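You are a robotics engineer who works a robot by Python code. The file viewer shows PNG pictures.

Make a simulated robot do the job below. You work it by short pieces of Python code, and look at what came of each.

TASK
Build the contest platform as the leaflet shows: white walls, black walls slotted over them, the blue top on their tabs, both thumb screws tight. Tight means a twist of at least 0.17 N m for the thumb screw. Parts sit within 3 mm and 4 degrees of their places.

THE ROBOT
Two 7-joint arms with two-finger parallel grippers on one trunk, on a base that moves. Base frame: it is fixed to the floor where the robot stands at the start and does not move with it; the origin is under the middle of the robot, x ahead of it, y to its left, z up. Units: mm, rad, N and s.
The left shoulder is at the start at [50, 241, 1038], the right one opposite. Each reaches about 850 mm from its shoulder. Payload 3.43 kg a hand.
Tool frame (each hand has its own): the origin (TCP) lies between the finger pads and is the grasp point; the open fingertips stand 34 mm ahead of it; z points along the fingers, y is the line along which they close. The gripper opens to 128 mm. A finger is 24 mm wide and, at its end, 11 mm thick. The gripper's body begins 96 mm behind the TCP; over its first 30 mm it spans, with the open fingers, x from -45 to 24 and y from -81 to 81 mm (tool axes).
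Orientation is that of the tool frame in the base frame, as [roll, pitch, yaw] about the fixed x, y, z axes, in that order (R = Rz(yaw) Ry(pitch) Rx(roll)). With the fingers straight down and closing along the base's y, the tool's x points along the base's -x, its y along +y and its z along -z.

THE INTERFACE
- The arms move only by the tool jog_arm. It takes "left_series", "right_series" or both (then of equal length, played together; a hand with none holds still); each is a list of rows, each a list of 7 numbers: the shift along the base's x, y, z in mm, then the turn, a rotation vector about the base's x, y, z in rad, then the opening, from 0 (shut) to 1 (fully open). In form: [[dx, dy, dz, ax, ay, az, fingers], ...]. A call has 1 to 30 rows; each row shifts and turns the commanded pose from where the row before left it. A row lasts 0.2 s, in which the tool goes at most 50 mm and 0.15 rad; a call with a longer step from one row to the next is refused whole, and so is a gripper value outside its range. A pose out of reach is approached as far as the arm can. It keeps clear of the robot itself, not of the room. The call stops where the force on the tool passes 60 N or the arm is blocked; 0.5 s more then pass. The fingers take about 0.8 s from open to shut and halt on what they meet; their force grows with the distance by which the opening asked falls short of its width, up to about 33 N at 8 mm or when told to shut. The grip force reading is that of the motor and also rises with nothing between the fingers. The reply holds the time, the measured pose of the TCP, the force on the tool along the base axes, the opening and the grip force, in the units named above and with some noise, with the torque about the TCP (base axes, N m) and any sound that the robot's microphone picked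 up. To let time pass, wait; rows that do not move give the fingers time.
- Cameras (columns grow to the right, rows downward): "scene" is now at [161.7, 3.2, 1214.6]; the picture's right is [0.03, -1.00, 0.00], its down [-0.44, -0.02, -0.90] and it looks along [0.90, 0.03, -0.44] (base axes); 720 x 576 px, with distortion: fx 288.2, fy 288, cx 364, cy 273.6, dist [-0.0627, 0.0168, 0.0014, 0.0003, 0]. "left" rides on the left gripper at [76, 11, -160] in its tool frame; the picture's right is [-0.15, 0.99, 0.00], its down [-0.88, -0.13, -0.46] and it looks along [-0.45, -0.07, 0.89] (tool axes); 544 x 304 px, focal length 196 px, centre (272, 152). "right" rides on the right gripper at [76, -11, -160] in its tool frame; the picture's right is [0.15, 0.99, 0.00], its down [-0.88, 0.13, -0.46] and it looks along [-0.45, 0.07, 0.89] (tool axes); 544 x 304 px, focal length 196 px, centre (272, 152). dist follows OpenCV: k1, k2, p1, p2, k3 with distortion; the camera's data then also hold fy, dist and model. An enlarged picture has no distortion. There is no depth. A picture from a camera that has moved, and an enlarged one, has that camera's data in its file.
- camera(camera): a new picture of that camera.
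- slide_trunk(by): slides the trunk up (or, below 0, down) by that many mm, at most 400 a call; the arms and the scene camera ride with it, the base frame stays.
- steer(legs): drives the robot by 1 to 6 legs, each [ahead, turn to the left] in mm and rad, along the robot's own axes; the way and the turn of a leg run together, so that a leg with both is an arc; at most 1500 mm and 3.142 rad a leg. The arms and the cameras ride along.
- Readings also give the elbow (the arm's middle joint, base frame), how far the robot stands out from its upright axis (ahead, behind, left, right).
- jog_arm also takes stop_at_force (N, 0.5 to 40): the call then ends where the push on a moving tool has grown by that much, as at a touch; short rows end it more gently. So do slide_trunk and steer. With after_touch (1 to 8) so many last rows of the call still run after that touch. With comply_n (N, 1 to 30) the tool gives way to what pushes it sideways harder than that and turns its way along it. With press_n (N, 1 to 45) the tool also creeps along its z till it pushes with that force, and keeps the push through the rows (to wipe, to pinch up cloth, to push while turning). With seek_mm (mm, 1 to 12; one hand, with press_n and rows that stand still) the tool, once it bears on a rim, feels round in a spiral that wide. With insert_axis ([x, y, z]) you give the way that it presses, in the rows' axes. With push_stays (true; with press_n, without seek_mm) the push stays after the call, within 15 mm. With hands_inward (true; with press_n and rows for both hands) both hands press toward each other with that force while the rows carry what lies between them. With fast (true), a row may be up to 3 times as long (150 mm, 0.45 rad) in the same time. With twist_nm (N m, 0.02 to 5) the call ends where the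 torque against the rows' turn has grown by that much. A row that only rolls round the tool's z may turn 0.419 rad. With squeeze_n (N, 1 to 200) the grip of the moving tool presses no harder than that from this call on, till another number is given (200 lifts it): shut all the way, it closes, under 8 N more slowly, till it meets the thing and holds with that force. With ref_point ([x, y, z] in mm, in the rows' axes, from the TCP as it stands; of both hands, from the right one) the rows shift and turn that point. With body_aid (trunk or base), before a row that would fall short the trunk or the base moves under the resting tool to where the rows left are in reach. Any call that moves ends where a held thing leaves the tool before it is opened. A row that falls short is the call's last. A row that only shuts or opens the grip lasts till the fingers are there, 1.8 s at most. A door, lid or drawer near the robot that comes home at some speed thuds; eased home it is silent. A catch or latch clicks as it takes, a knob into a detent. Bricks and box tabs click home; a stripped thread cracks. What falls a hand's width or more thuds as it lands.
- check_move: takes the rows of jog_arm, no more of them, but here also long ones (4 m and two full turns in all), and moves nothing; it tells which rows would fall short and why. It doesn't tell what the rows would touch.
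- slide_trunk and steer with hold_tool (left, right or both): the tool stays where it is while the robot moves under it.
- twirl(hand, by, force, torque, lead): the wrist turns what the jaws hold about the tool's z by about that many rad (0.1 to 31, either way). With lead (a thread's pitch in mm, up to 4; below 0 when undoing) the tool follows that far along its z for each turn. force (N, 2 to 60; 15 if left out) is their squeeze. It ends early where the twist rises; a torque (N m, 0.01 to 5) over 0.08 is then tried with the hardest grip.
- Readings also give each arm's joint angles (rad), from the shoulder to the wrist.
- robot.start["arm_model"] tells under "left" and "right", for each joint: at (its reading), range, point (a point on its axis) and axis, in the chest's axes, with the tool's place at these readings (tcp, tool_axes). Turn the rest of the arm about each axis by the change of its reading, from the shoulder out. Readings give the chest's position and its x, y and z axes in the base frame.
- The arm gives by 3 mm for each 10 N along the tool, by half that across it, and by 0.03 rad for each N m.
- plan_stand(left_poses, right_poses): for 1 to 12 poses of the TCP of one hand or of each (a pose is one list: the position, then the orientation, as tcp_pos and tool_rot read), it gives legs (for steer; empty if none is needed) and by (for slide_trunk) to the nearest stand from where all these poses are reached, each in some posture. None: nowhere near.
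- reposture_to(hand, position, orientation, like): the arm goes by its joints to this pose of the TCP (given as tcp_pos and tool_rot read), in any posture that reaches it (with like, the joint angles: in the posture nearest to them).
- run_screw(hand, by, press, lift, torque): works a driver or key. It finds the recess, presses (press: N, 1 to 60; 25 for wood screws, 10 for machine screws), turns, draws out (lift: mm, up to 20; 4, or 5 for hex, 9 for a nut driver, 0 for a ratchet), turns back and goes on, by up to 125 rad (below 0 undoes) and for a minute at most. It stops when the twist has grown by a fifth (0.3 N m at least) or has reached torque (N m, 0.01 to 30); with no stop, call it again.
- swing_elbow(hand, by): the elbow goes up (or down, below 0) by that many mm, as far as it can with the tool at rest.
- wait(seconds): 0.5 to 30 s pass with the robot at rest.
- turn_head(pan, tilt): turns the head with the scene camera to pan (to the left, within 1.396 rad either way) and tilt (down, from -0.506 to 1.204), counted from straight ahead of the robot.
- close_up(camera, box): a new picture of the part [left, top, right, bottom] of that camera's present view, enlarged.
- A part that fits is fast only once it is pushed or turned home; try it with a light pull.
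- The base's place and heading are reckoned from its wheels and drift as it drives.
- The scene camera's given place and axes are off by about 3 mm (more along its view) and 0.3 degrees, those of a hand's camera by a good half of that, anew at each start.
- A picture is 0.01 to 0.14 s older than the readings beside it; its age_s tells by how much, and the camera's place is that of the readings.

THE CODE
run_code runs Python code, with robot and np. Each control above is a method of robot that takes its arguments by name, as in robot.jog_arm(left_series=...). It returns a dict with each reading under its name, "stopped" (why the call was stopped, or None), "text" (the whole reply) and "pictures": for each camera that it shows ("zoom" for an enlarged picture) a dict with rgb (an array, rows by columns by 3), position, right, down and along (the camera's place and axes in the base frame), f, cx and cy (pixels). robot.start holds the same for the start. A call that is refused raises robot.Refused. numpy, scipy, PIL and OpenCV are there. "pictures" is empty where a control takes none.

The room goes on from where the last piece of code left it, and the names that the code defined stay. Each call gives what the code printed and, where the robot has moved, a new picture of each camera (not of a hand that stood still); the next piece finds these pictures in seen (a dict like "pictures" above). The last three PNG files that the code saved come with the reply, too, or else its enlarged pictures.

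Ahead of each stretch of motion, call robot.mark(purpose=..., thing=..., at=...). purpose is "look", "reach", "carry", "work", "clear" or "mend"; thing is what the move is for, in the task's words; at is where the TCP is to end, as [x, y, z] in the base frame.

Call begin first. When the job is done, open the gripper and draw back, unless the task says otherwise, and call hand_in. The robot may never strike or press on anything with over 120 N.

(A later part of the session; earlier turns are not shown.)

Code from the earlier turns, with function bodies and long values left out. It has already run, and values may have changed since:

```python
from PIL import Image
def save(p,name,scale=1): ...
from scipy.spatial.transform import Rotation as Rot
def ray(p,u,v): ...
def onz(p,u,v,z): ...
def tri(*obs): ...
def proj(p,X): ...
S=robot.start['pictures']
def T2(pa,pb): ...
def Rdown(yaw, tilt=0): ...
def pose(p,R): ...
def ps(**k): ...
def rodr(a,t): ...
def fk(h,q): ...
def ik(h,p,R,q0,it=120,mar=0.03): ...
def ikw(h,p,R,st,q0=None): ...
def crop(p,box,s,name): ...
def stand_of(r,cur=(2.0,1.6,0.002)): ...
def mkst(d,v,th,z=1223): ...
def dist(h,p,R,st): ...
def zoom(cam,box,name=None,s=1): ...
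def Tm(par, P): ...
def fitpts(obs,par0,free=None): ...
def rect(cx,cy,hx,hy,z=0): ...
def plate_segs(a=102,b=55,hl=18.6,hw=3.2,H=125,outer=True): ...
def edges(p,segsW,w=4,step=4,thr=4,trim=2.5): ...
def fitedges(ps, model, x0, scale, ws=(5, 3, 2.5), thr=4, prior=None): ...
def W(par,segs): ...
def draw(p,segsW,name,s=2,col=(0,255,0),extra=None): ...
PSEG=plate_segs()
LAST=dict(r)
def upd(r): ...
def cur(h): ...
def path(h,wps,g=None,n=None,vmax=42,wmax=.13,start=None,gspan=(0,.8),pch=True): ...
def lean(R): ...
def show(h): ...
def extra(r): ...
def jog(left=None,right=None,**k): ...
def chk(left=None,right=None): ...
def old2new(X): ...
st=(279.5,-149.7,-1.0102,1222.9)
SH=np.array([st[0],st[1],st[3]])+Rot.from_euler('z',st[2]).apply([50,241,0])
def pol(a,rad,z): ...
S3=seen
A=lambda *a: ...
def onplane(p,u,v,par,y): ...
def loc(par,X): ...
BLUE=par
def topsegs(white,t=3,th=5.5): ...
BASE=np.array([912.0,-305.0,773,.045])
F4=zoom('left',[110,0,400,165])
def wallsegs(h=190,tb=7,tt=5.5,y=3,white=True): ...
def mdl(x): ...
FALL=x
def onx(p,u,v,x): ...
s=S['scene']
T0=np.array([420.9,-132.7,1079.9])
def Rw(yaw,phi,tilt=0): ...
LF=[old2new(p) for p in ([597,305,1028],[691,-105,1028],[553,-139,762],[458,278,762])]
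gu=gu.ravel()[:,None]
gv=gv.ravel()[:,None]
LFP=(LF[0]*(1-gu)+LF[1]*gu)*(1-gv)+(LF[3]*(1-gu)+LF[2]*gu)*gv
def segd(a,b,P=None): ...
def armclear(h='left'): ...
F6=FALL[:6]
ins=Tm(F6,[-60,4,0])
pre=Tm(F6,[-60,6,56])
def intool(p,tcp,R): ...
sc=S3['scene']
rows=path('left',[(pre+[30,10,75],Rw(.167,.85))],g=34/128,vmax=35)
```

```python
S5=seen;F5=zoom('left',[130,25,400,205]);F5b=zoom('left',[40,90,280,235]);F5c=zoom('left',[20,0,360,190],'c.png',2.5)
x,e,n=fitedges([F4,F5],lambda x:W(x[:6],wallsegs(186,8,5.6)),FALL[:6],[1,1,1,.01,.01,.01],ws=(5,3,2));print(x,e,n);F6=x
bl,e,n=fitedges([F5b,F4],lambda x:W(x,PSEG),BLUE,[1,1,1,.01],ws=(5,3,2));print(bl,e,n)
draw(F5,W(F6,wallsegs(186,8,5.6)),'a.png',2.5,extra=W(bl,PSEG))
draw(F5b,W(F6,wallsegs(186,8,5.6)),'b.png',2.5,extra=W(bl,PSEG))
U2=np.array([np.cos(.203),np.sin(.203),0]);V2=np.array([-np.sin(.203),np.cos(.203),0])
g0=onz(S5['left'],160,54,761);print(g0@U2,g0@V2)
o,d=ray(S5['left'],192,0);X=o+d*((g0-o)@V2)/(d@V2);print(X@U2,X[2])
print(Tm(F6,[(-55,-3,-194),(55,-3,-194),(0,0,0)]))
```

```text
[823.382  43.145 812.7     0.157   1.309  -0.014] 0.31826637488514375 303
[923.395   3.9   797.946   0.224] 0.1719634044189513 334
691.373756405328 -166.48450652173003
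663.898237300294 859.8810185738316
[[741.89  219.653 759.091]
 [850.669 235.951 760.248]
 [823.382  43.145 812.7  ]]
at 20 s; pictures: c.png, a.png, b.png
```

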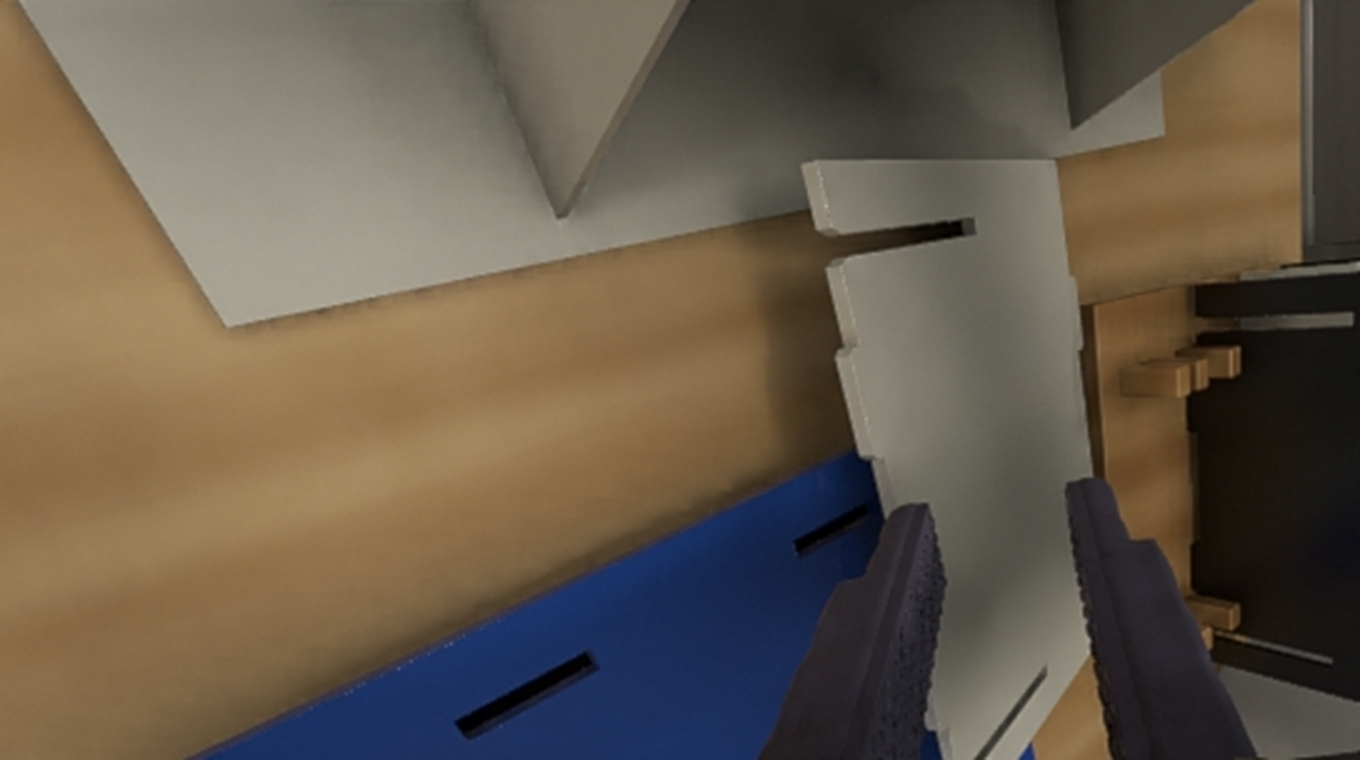

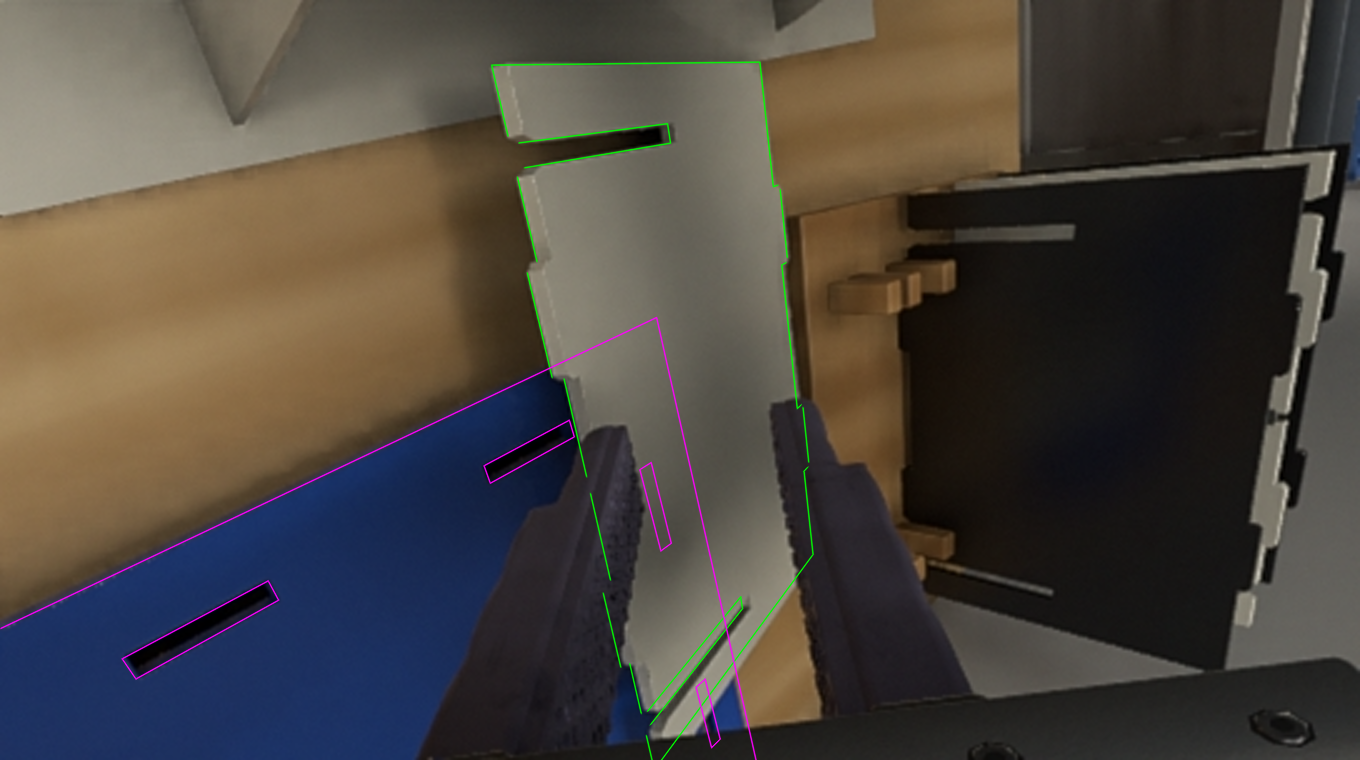

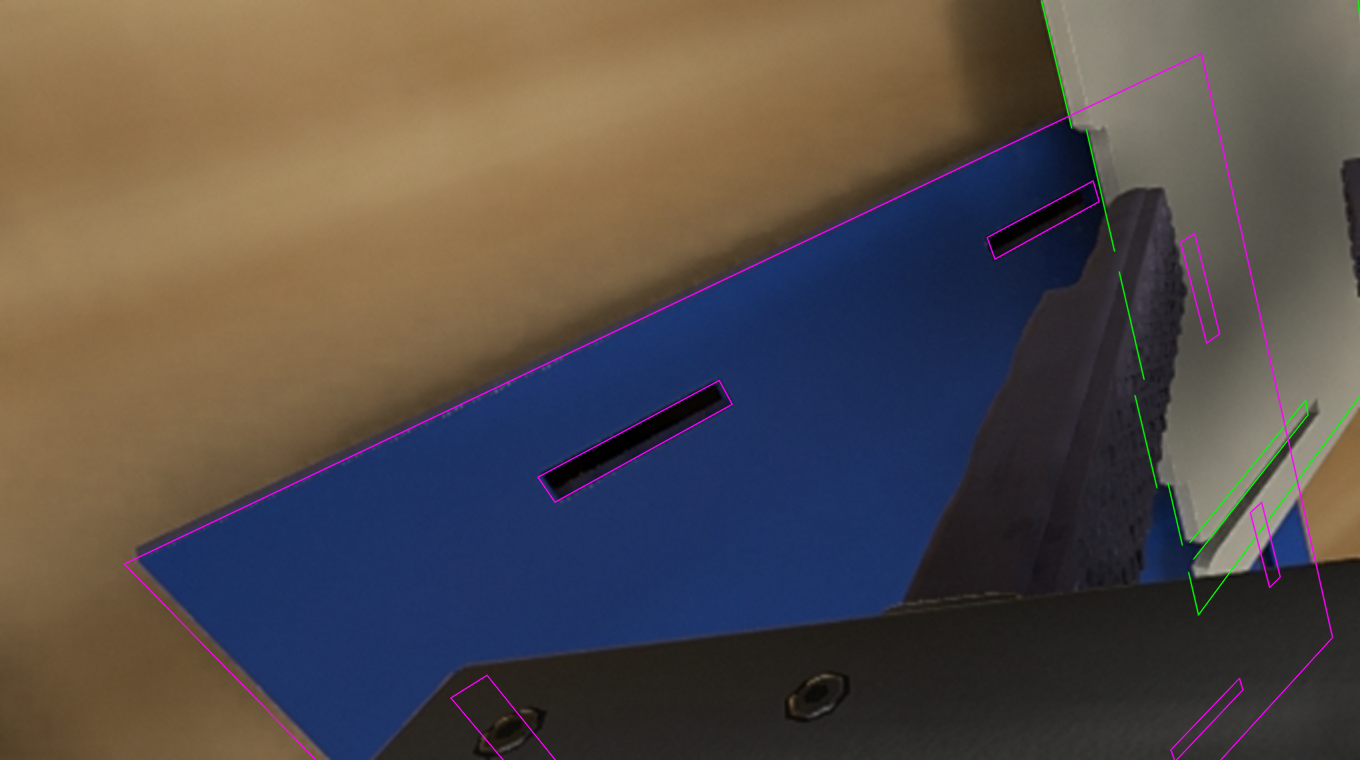

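```python
F6=FALL[:6].copy();F6[2]+=1;F6[5]=-.02
Rin=Rw(.167,.97,-.2)
ins=Tm(F6,[-64,4,-2]);pre=Tm(F6,[-62,7,54])
def bodypts(p,R): 
    B=[(x,y,z) for x in(-45,26) for y in(-73,73) for z in(-98,-146)];C=[(x,y,z) for x in(50,100) for y in(-10,50) for z in(-150,-200)]
    return R.apply(B)+p,R.apply(C)+p
B,C=bodypts(ins,Rin);print('body low',B[:,2].min(),'cam u',(C@U2).min())
print('finger in blue frame',np.array([loc(BLUE,Rin.apply([-14,y,z])+ins) for y,z in((-17,34),(-28,34),(-28,0),(-35,-10),(-35,-30))]))
rows=path('left',[(pre,Rin)],vmax=25)
rows2=path('left',[(ins,Rin)],vmax=10,start=(pre,Rin))
if 'every row' in chk(left=rows+rows2):
    jog(left=rows);armclear()
    p=zoom('left',[130,25,400,205]);draw(p,W(F6,wallsegs(186,8,5.6)),'a.png',2)
    jog(left=rows2,stop_at_force=5);armclear()
    p=zoom('left',[130,25,400,205]);draw(p,W(F6,wallsegs(186,8,5.6)),'b.png',2)
```

```text
body low 809.3251029311891 cam u 677.1569627879838
finger in blue frame [[-145.941   89.471   -9.785]
 [-146.22    83.259  -18.858]
 [-140.704   55.497   -0.021]
 [-139.259   43.379   -0.255]
 [-136.015   27.048   10.825]]
every row is in reach
left [766.8 -16.6 839.5] yaw 0.1659 tilt [0.928 0.337] F [0.0, -0.2, -0.3] T [-0.01, 0.0, 0.02] w 34.3 gf 0.1 elb [803.3, 19.4, 1173.2]
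  | left joints allow a turn about the tool's z of: [4.538, -1.222]
leaflet clearance upper/fore/hand 166 138 158 q [1.061, 1.306, -1.827, 1.662, 1.581, -1.801, 1.679]
left [758.1  36.7 819.8] yaw 0.1698 tilt [0.925 0.336] F [-0.9, -0.1, 0.3] T [-0.01, 0.0, 0.0] w 34.3 gf 0.2 elb [796.0, 47.2, 1178.0]
  | left joints allow a turn about the tool's z of: [4.538, -1.222]
leaflet clearance upper/fore/hand 169 134 161 q [0.976, 1.389, -1.864, 1.702, 1.52, -1.686, 1.646]
at 24 s; pictures: scene, left, a.png, b.png
```

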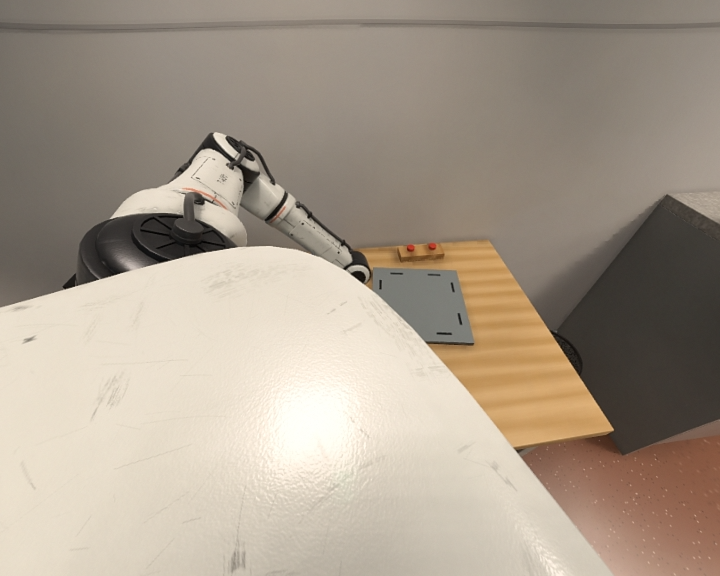

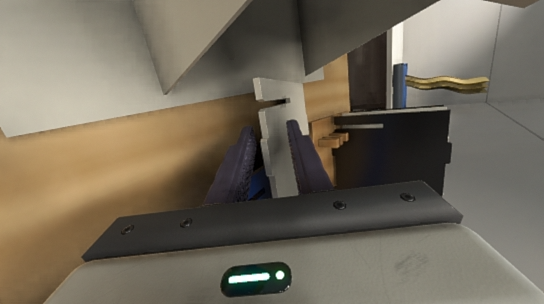

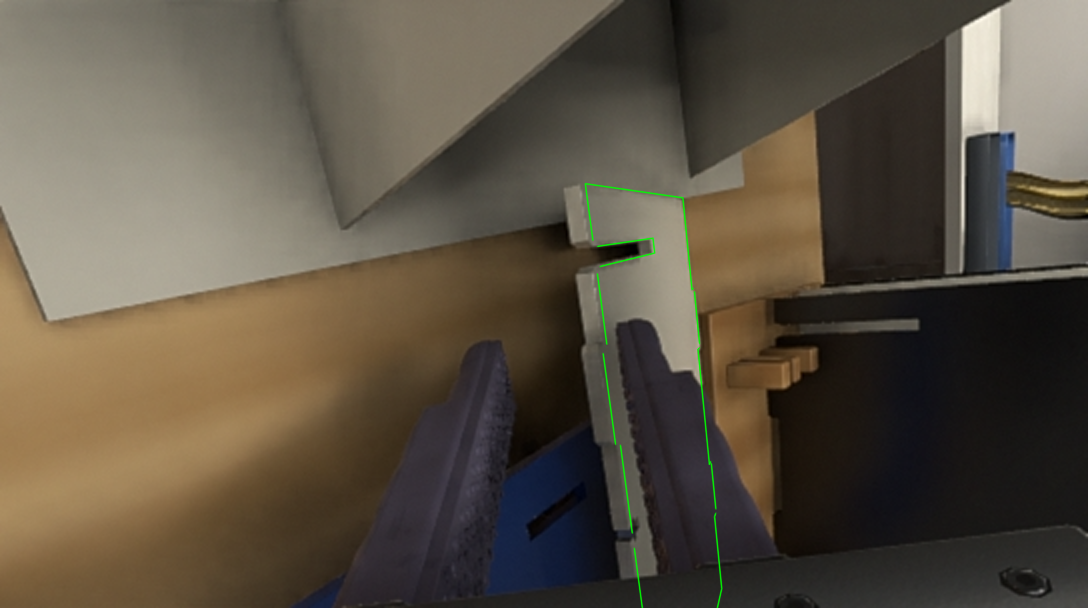

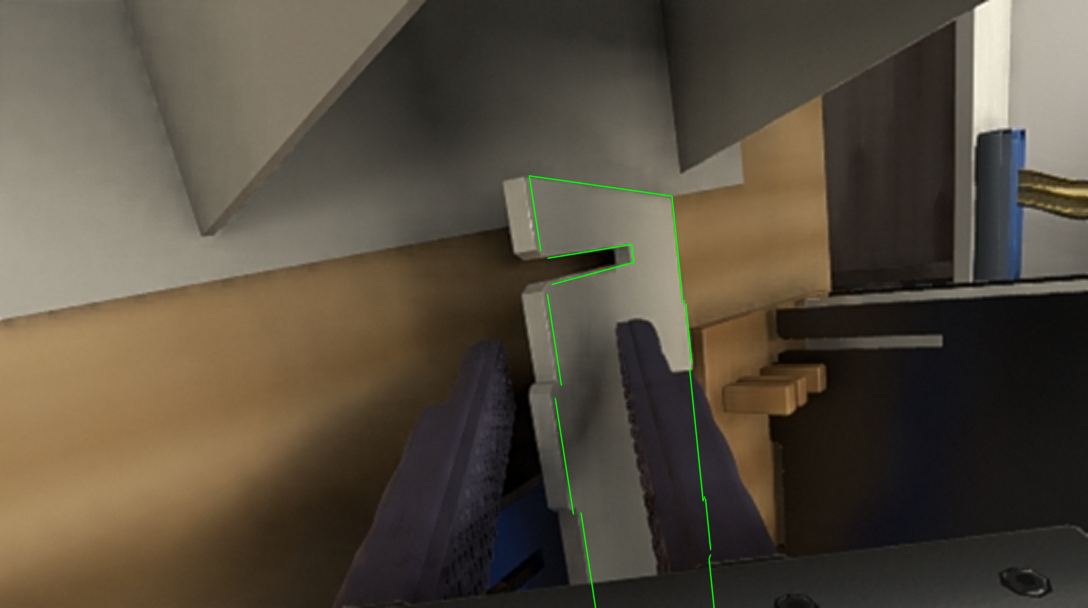

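```python
PIV=Tm(F6,[0,-3,-194]);print(PIV)
def wallpose(al):
    f=np.clip((1.0-al)/1.0,0,1);yaw=.167-.03*f;R=Rot.from_euler('z',yaw)*Rot.from_euler('x',al)
    return np.array([PIV[0],PIV[1]-3*f,759.5])+R.apply([0,3,194]),R,yaw
def arcpose(al):
    o,R,yaw=wallpose(al)
    de=np.interp(al,[.75,1.277],[0,.307]);w=np.interp(al,[.75,1.1,1.277],[16,28,34])
    yo=np.interp(al,[0,.15],[0,1])*(w/2/np.cos(de)-3-7*np.tan(de));zo=np.interp(al,[0,.8,1.277],[-16,-10,-3])
    return o+R.apply([-57,yo,zo]),Rw(yaw,al-de,-.2),w/128
def torows(h,poses,start=None):
    p,R=start or cur(h);rows=[]
    for q,Q,g in poses:
        rows.append([float(v) for v in np.r_[q-p,(Q*R.inv()).as_rotvec(),g]]);p,R=q,Q
    return rows
als=[1.29,1.27,1.24,1.2,1.14,1.07,1.0,.93,.86,.79,.73,.69]
P1=[arcpose(a) for a in als];rows=torows('left',P1)
als2=[.65,.59,.52,.45,.38,.31,.24,.17,.11,.06,.025,0]
P2=[arcpose(a) for a in als2]
print([round((bodypts(p,R)[1]@U2).min()) for p,R,g in P1+P2])
if 'every row' in chk(left=torows('left',P1+P2)):
    robot.mark(purpose='mend',thing='fallen white wall (stand it up)',at=[float(v) for v in P2[-1][0]])
    jog(left=rows+[[0,0,0,0,0,0,rows[-1][6]]]*2);armclear()
    o,R,yaw=wallpose(.69)
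    p=zoom('left',[130,25,400,205]);draw(p,W([*o,yaw,.69,0],wallsegs(186,8,5.6)),'b.png',2)
```

```text
[794.456 227.063 759.074]
[687, 687, 687, 688, 688, 688, 689, 688, 688, 688, 688, 688, 689, 689, 690, 691, 691, 692, 694, 695, 696, 697, 697, 698]
every row is in reach
left [754.1 106.9 905.8] yaw 0.1557 tilt [0.642 0.301] F [-0.5, -0.6, -1.8] T [0.02, 0.04, -0.06] w 17.2 gf 0.2 elb [703.3, 178.3, 1270.4]
  | left_mean force: [-0.06, -1.04, -0.67]
  | right_mean force: [-0.07, -0.08, -0.41]
  | left joints allow a turn about the tool's z of: [4.363, -1.571]
leaflet clearance upper/fore/hand 224 158 131 q [1.108, 1.993, -1.785, 2.073, 1.433, -1.632, 1.347]
at 27 s; pictures: scene, left, b.png
```

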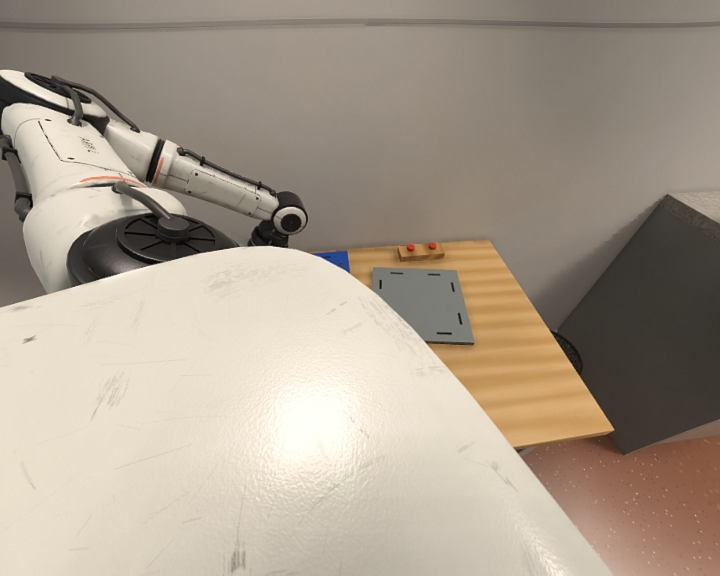

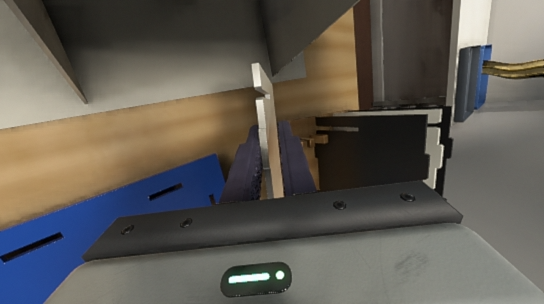

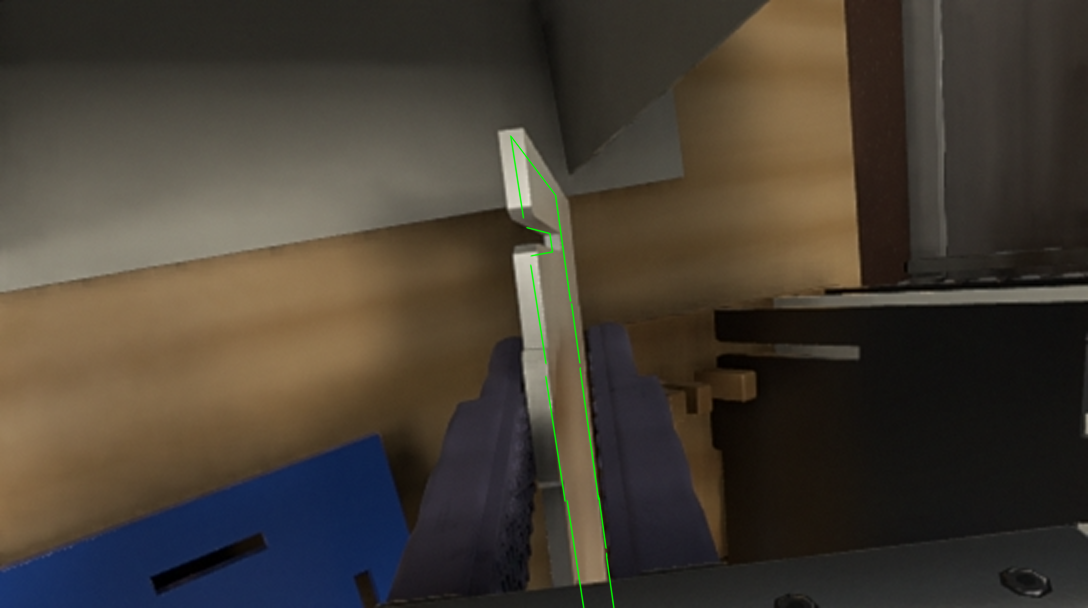

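```python
def wallpose(al):
    f=np.clip((0.75-al)/.5,0,1);yaw=.16-.043*f;R=Rot.from_euler('z',yaw)*Rot.from_euler('x',al)
    return np.array([PIV[0],PIV[1]-1,759.5])+R.apply([0,3,194]),R,yaw
P2=[arcpose(a) for a in als2];rows=torows('left',P2)
if 'every row' in chk(left=rows):
    jog(left=rows+[[0,0,0,0,0,0,rows[-1][6]]]*2);armclear()
    o,R,yaw=wallpose(0)
    U1=zoom('left',[130,0,400,205]);draw(U1,W([*o,yaw,0,0],wallsegs(186,8,5.6)),'b.png',2.5)
    U1b=zoom('left',[180,30,340,120],'c.png',2.5)
```

```text
every row is in reach
left [738.5 223.9 938.1] yaw 0.1228 tilt [-0.017  0.205] F [0.2, 0.3, 0.7] T [-0.01, -0.02, -0.01] w 17.1 gf 0.1 elb [558.9, 208.9, 1364.9]
  | left_mean force: [0.08, 0.09, 0.62]
  | right_mean force: [0.15, 0.02, 0.18]
  | left joints allow a turn about the tool's z of: [2.967, -3.316]
leaflet clearance upper/fore/hand 256 213 131 q [0.934, 2.56, -1.904, 1.827, 2.065, -1.028, 0.105]
at 30 s; pictures: scene, left, b.png, c.png
```

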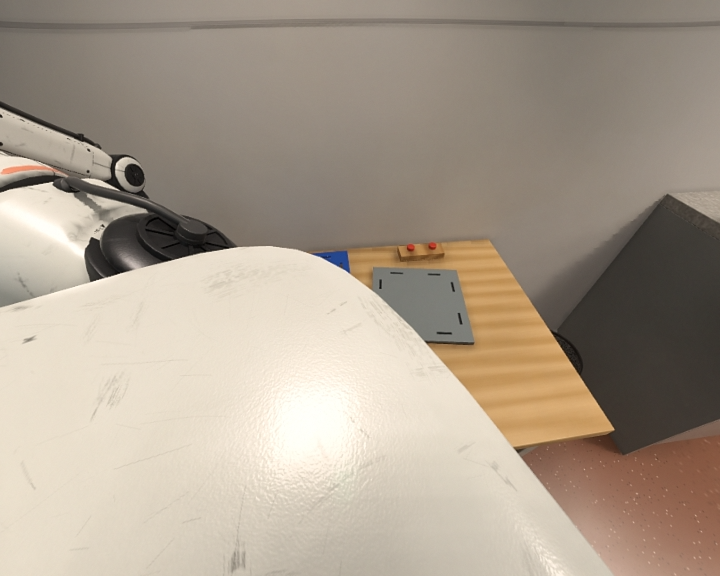

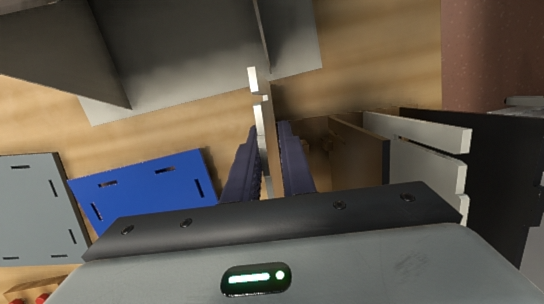

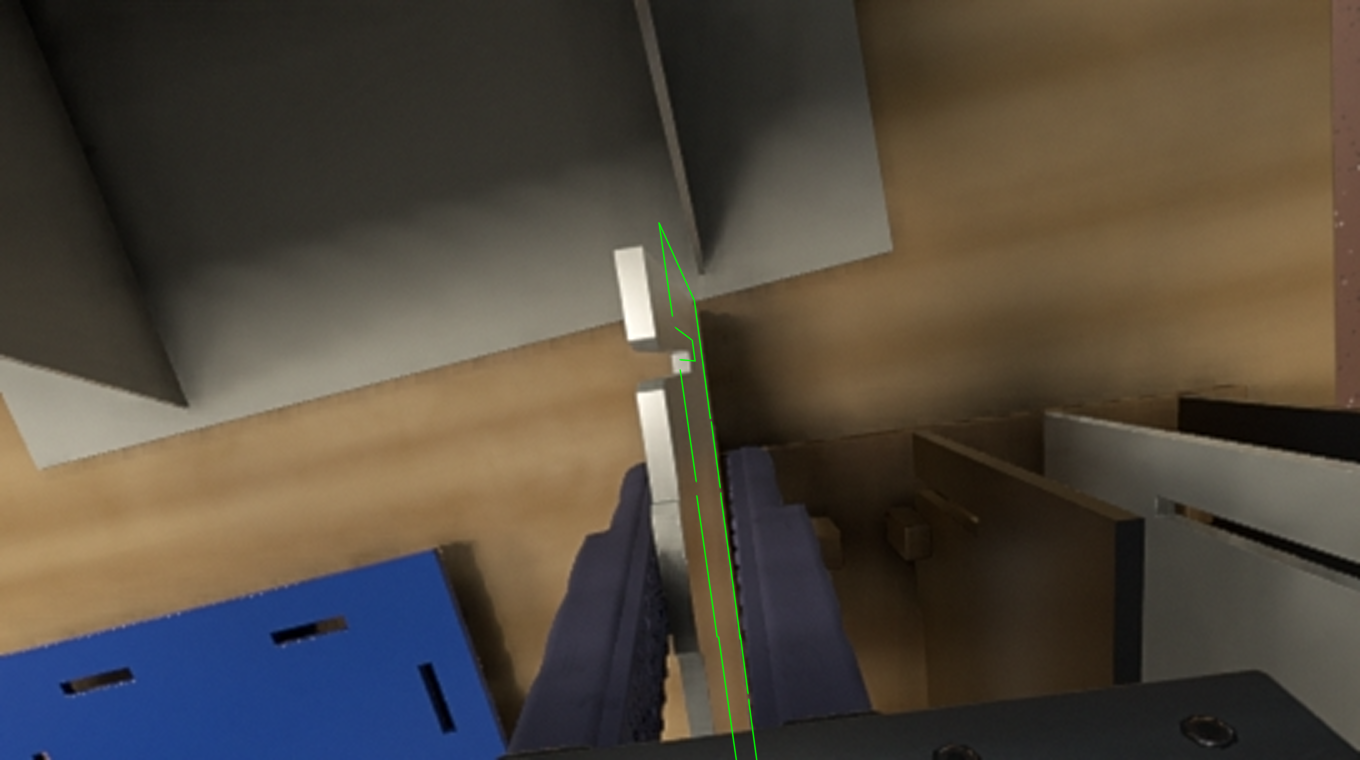

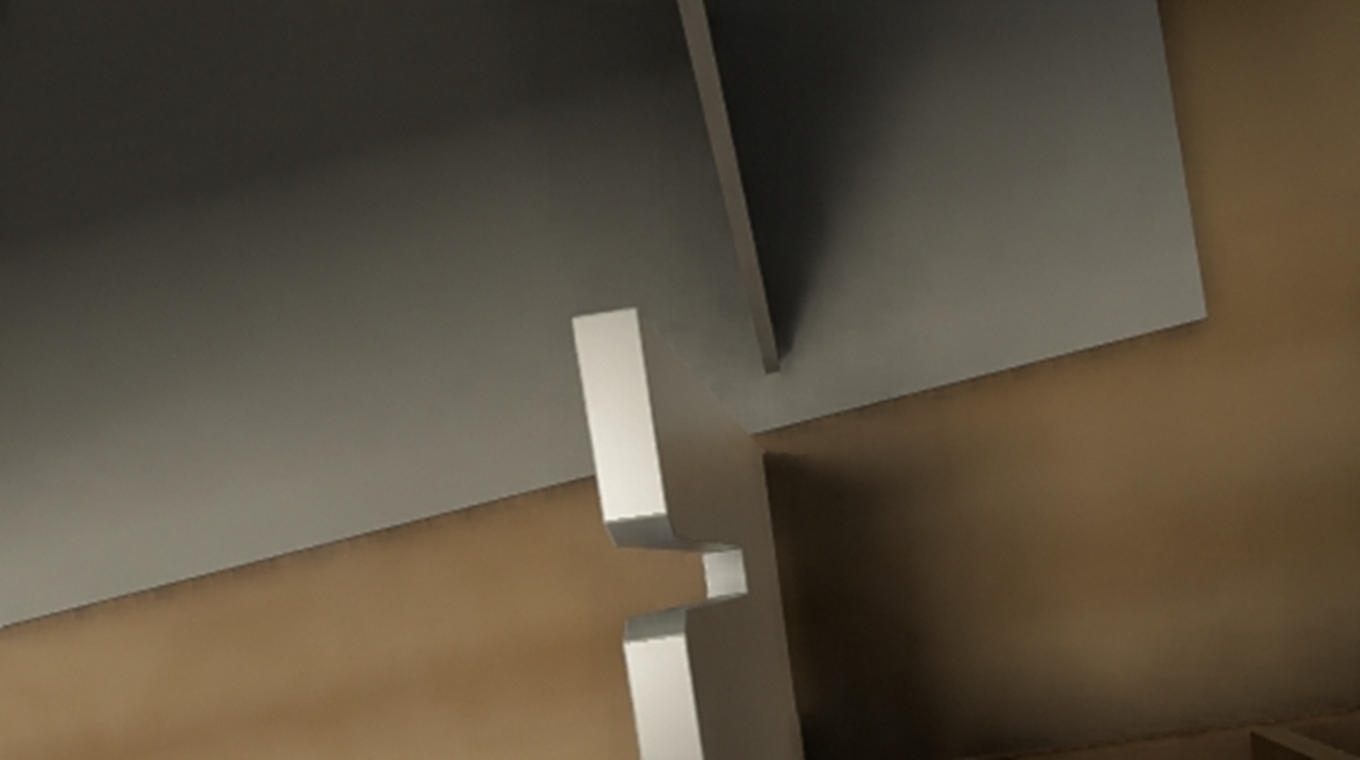

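```python
par,e=fitpts([(U1b,[(-125,-3,0),(-125,3,0),(-105.3,-3,-93),(-105.3,3,-93),(-98.7,-3,-93),(-98.7,3,-93),(-96.7,-3,0),(-96.7,3,0),(-125,3,-186)],A((572,318),(636,308),(703,553),(741,548),(707,597),(746,593),(623,643),(686,636),(760,443))),(U1,[(-39,0,5.6)],A((683,653),))],[800,225,953,.12,.03,0],free=[0,1,2,3,4]);print(par,e)
WP=par
gp=Tm(WP,[0,0,-32]);print(gp)
Rg=Rw(WP[3],WP[4]*.7)
rows=path('left',[(gp+[0,2,0],Rg)],vmax=16,wmax=.06)
if e<2 and 'every row' in chk(left=rows):
    robot.mark(purpose='mend',thing='white wall (grip at its middle)',at=[float(v) for v in gp])
    jog(left=rows);armclear()
    U2p=zoom('left',[130,0,400,205]);draw(U2p,W(WP,wallsegs(186,8,5.6)),'b.png',2.5)
```

```text
[798.046 224.644 951.614   0.11    0.025   0.   ] 0.9390744253472226
[797.958 225.438 919.624]
every row is in reach
left [797.5 226.6 919.2] yaw 0.1086 tilt [0.015 0.001] F [-0.7, -0.5, -0.3] T [0.0, 0.01, -0.02] w 17.1 gf 0.1 elb [588.4, 201.3, 1369.5]
  | left joints allow a turn about the tool's z of: [3.142, -3.316]
leaflet clearance upper/fore/hand 257 212 173 q [0.862, 2.477, -1.929, 1.798, 2.103, -0.737, 0.094]
at 32 s; pictures: scene, left, b.png
```

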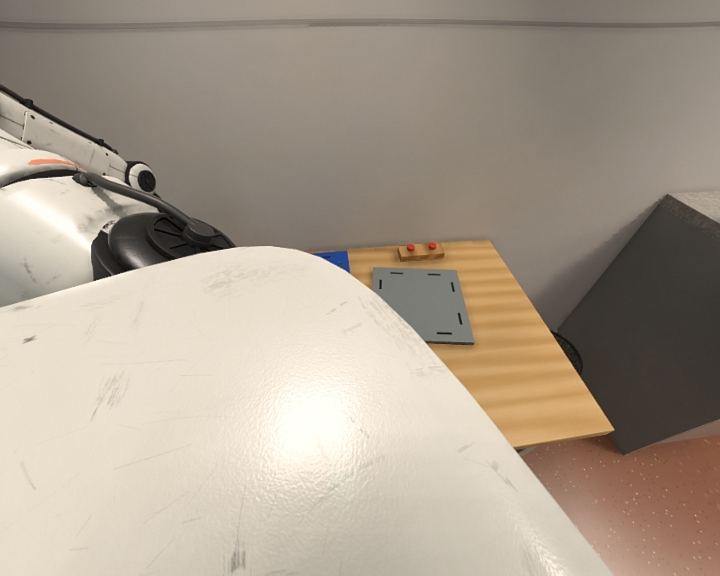

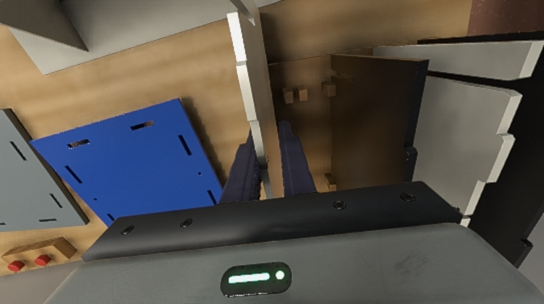

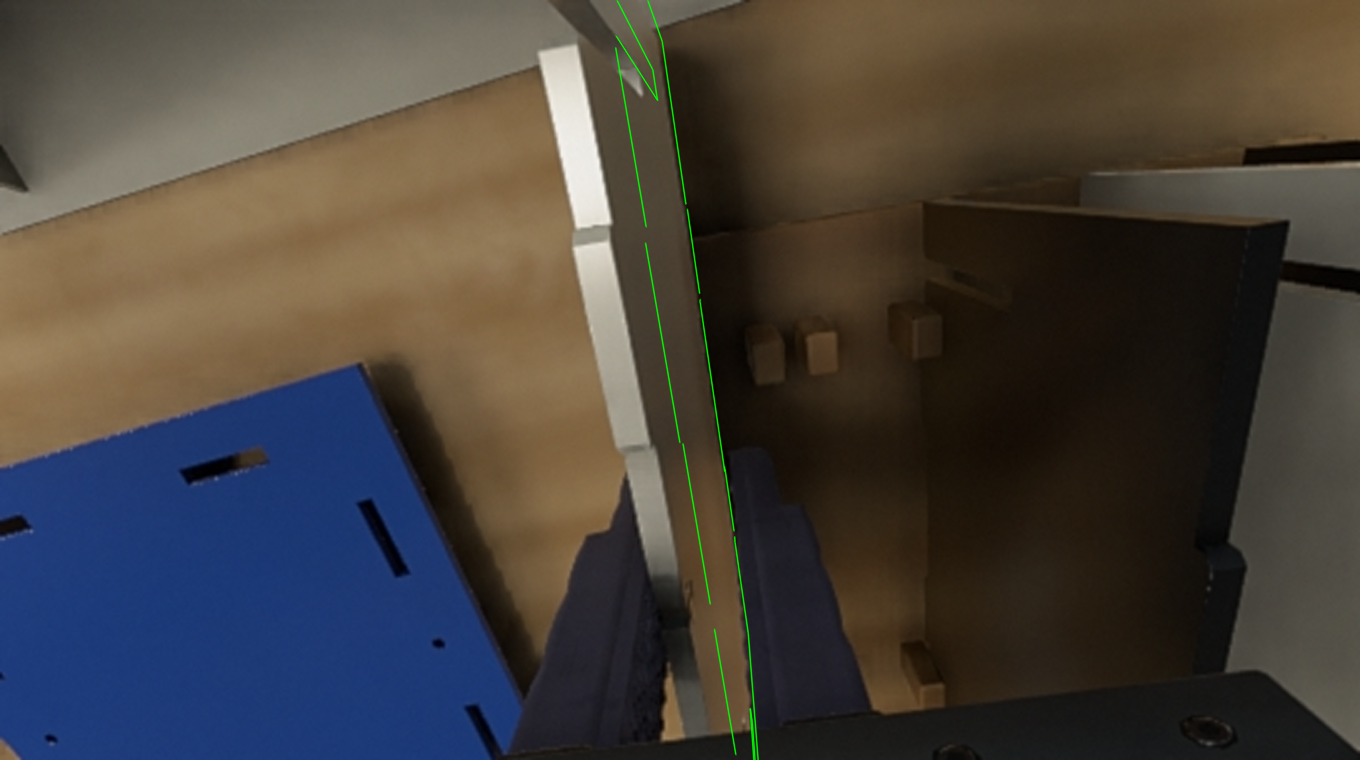

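```python
Zr=lambda g=0,n=1:[[0,0,0,0,0,0,g]]*n
jog(left=Zr(0,3))
def snap(h,box):
    p=zoom(h,box);p['tcp'],p['R']=cur(h);return p
H0=snap('left',[130,0,400,205])
robot.mark(purpose='carry',thing='white wall',at=[916,-407,927])
jog(left=[[0,-1,4,0,0,0,0],[0,-1,6,0,0,0,0]]+Zr(0,4))
H1=snap('left',[130,0,400,205])
Image.fromarray(np.hstack([H0['rgb'][:,170:350],H1['rgb'][:,170:350]])).resize((360*4,304*4),Image.LANCZOS).save('a.png')
```

```text
left [797.4 226.8 919.7] yaw 0.1086 tilt [ 0.017 -0.001] F [-0.7, -0.5, 0.3] T [0.05, -0.02, 0.01] w 6.0 gf 33.1 elb [588.6, 198.0, 1370.1]
  | left_mean force: [0.0, -0.04, 0.25]
  | right_mean force: [0.01, -0.23, -0.23]
  | left joints allow a turn about the tool's z of: [3.142, -3.316]
left [797.  225.8 928.5] yaw 0.1086 tilt [0.015 0.001] F [-0.6, 0.1, -4.0] T [-0.04, 0.0, 0.0] w 6.0 gf 33.0 elb [584.1, 196.7, 1376.3]
  | left_mean force: [-0.15, 0.2, -3.17]
  | right_mean force: [0.26, 0.18, -0.1]
  | left joints allow a turn about the tool's z of: [3.142, -3.316]
at 34 s; pictures: scene, left, a.png
```

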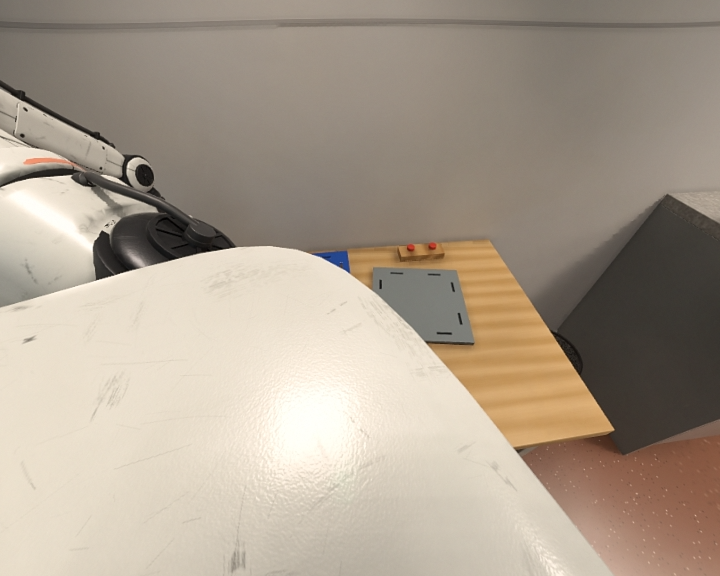

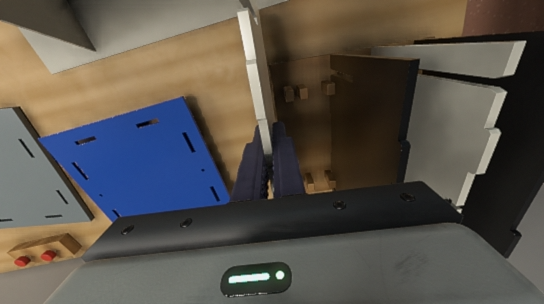

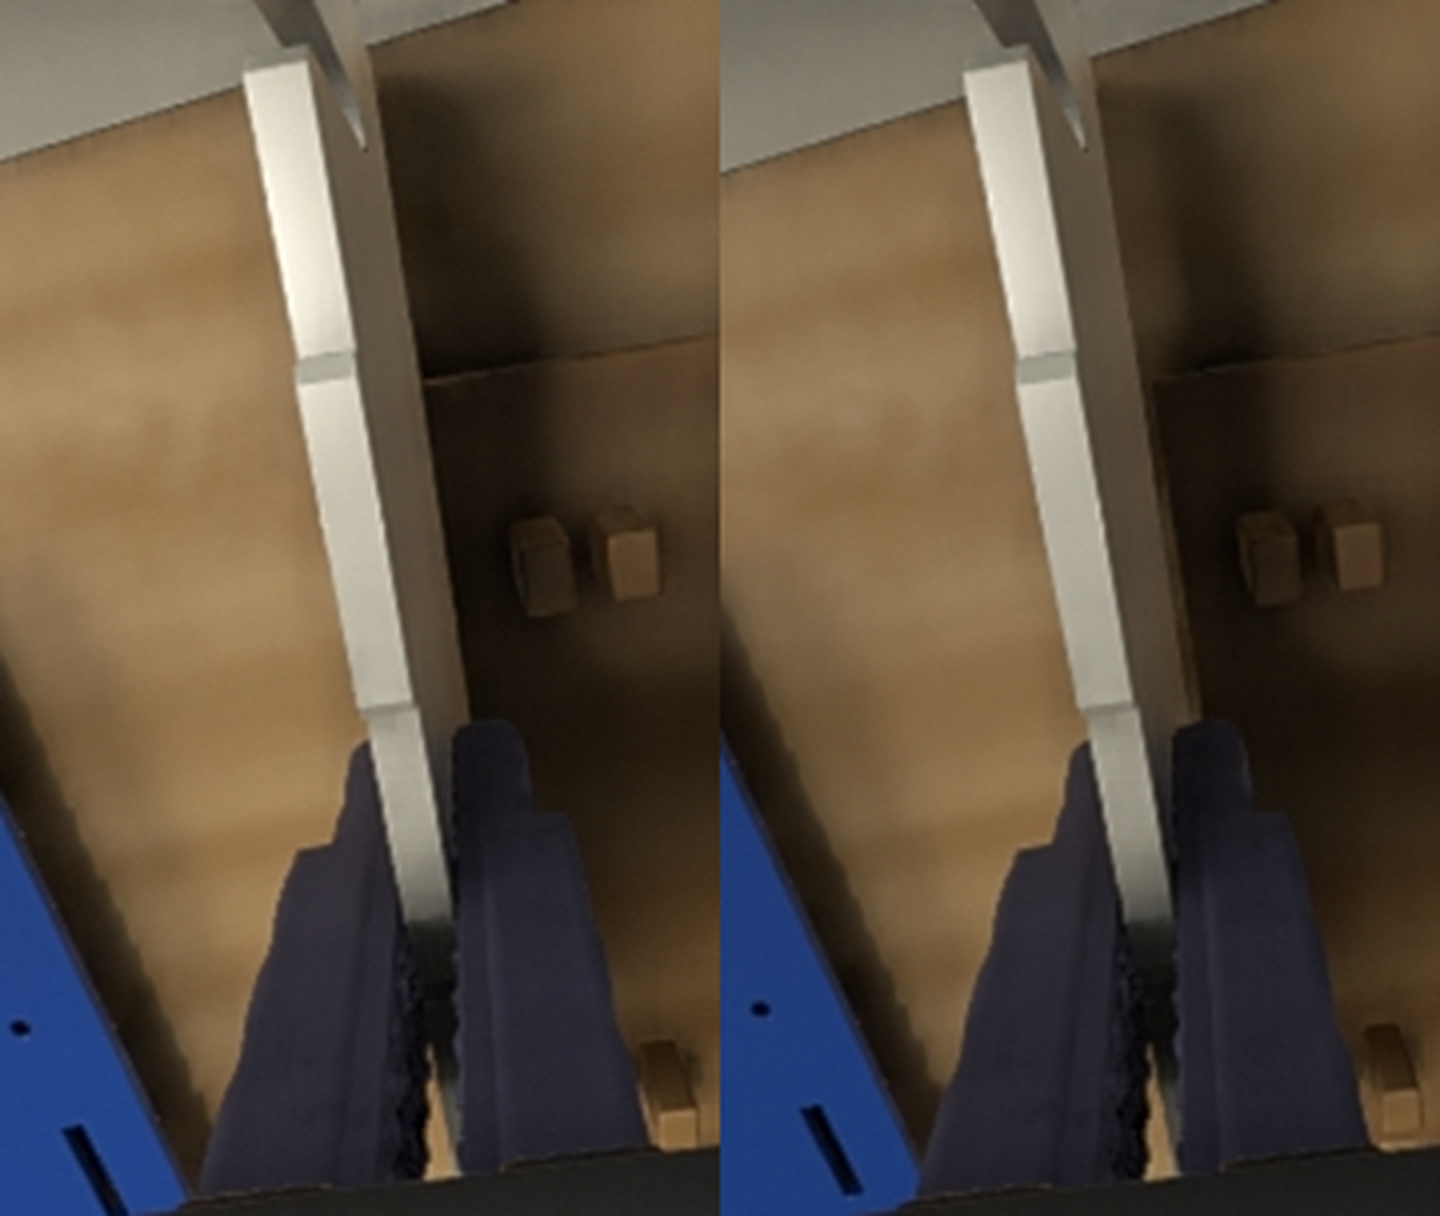

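```python
tgt=Tm(BASE,[0,-102,154+21]);print(tgt)
rows=path('left',[([820,218,1000],Rdown(.11)),([915,-40,1010],Rdown(.085)),(tgt+[0,22,42],Rdown(.047)),(tgt,Rdown(.045))],vmax=32)
print(len(rows))
if 'every row' in chk(left=rows):
    jog(left=rows);armclear();print(LAST['chest position'])
    A1=snap('left',[130,0,430,168]);save(A1,'a.png',2.5)
    A2=zoom('scene',[410,255,520,345],'b.png',2)
```

```text
[ 916.588 -406.897  948.   ]
26
every row is in reach
left [ 915.7 -407.8  948.8] yaw 0.0456 tilt [ 0.004 -0.003] F [0.7, 0.7, -3.5] T [0.02, 0.0, -0.01] w 6.0 gf 33.2 elb [789.0, -170.0, 1312.5]
  | left joints allow a turn about the tool's z of: [4.189, -1.745]
leaflet clearance upper/fore/hand 240 304 370 q [-1.143, 2.487, 0.531, 1.148, 2.265, -1.089, 1.192]
[280.4, -149.3, 1223.2]
at 40 s; pictures: scene, left, a.png, b.png
```

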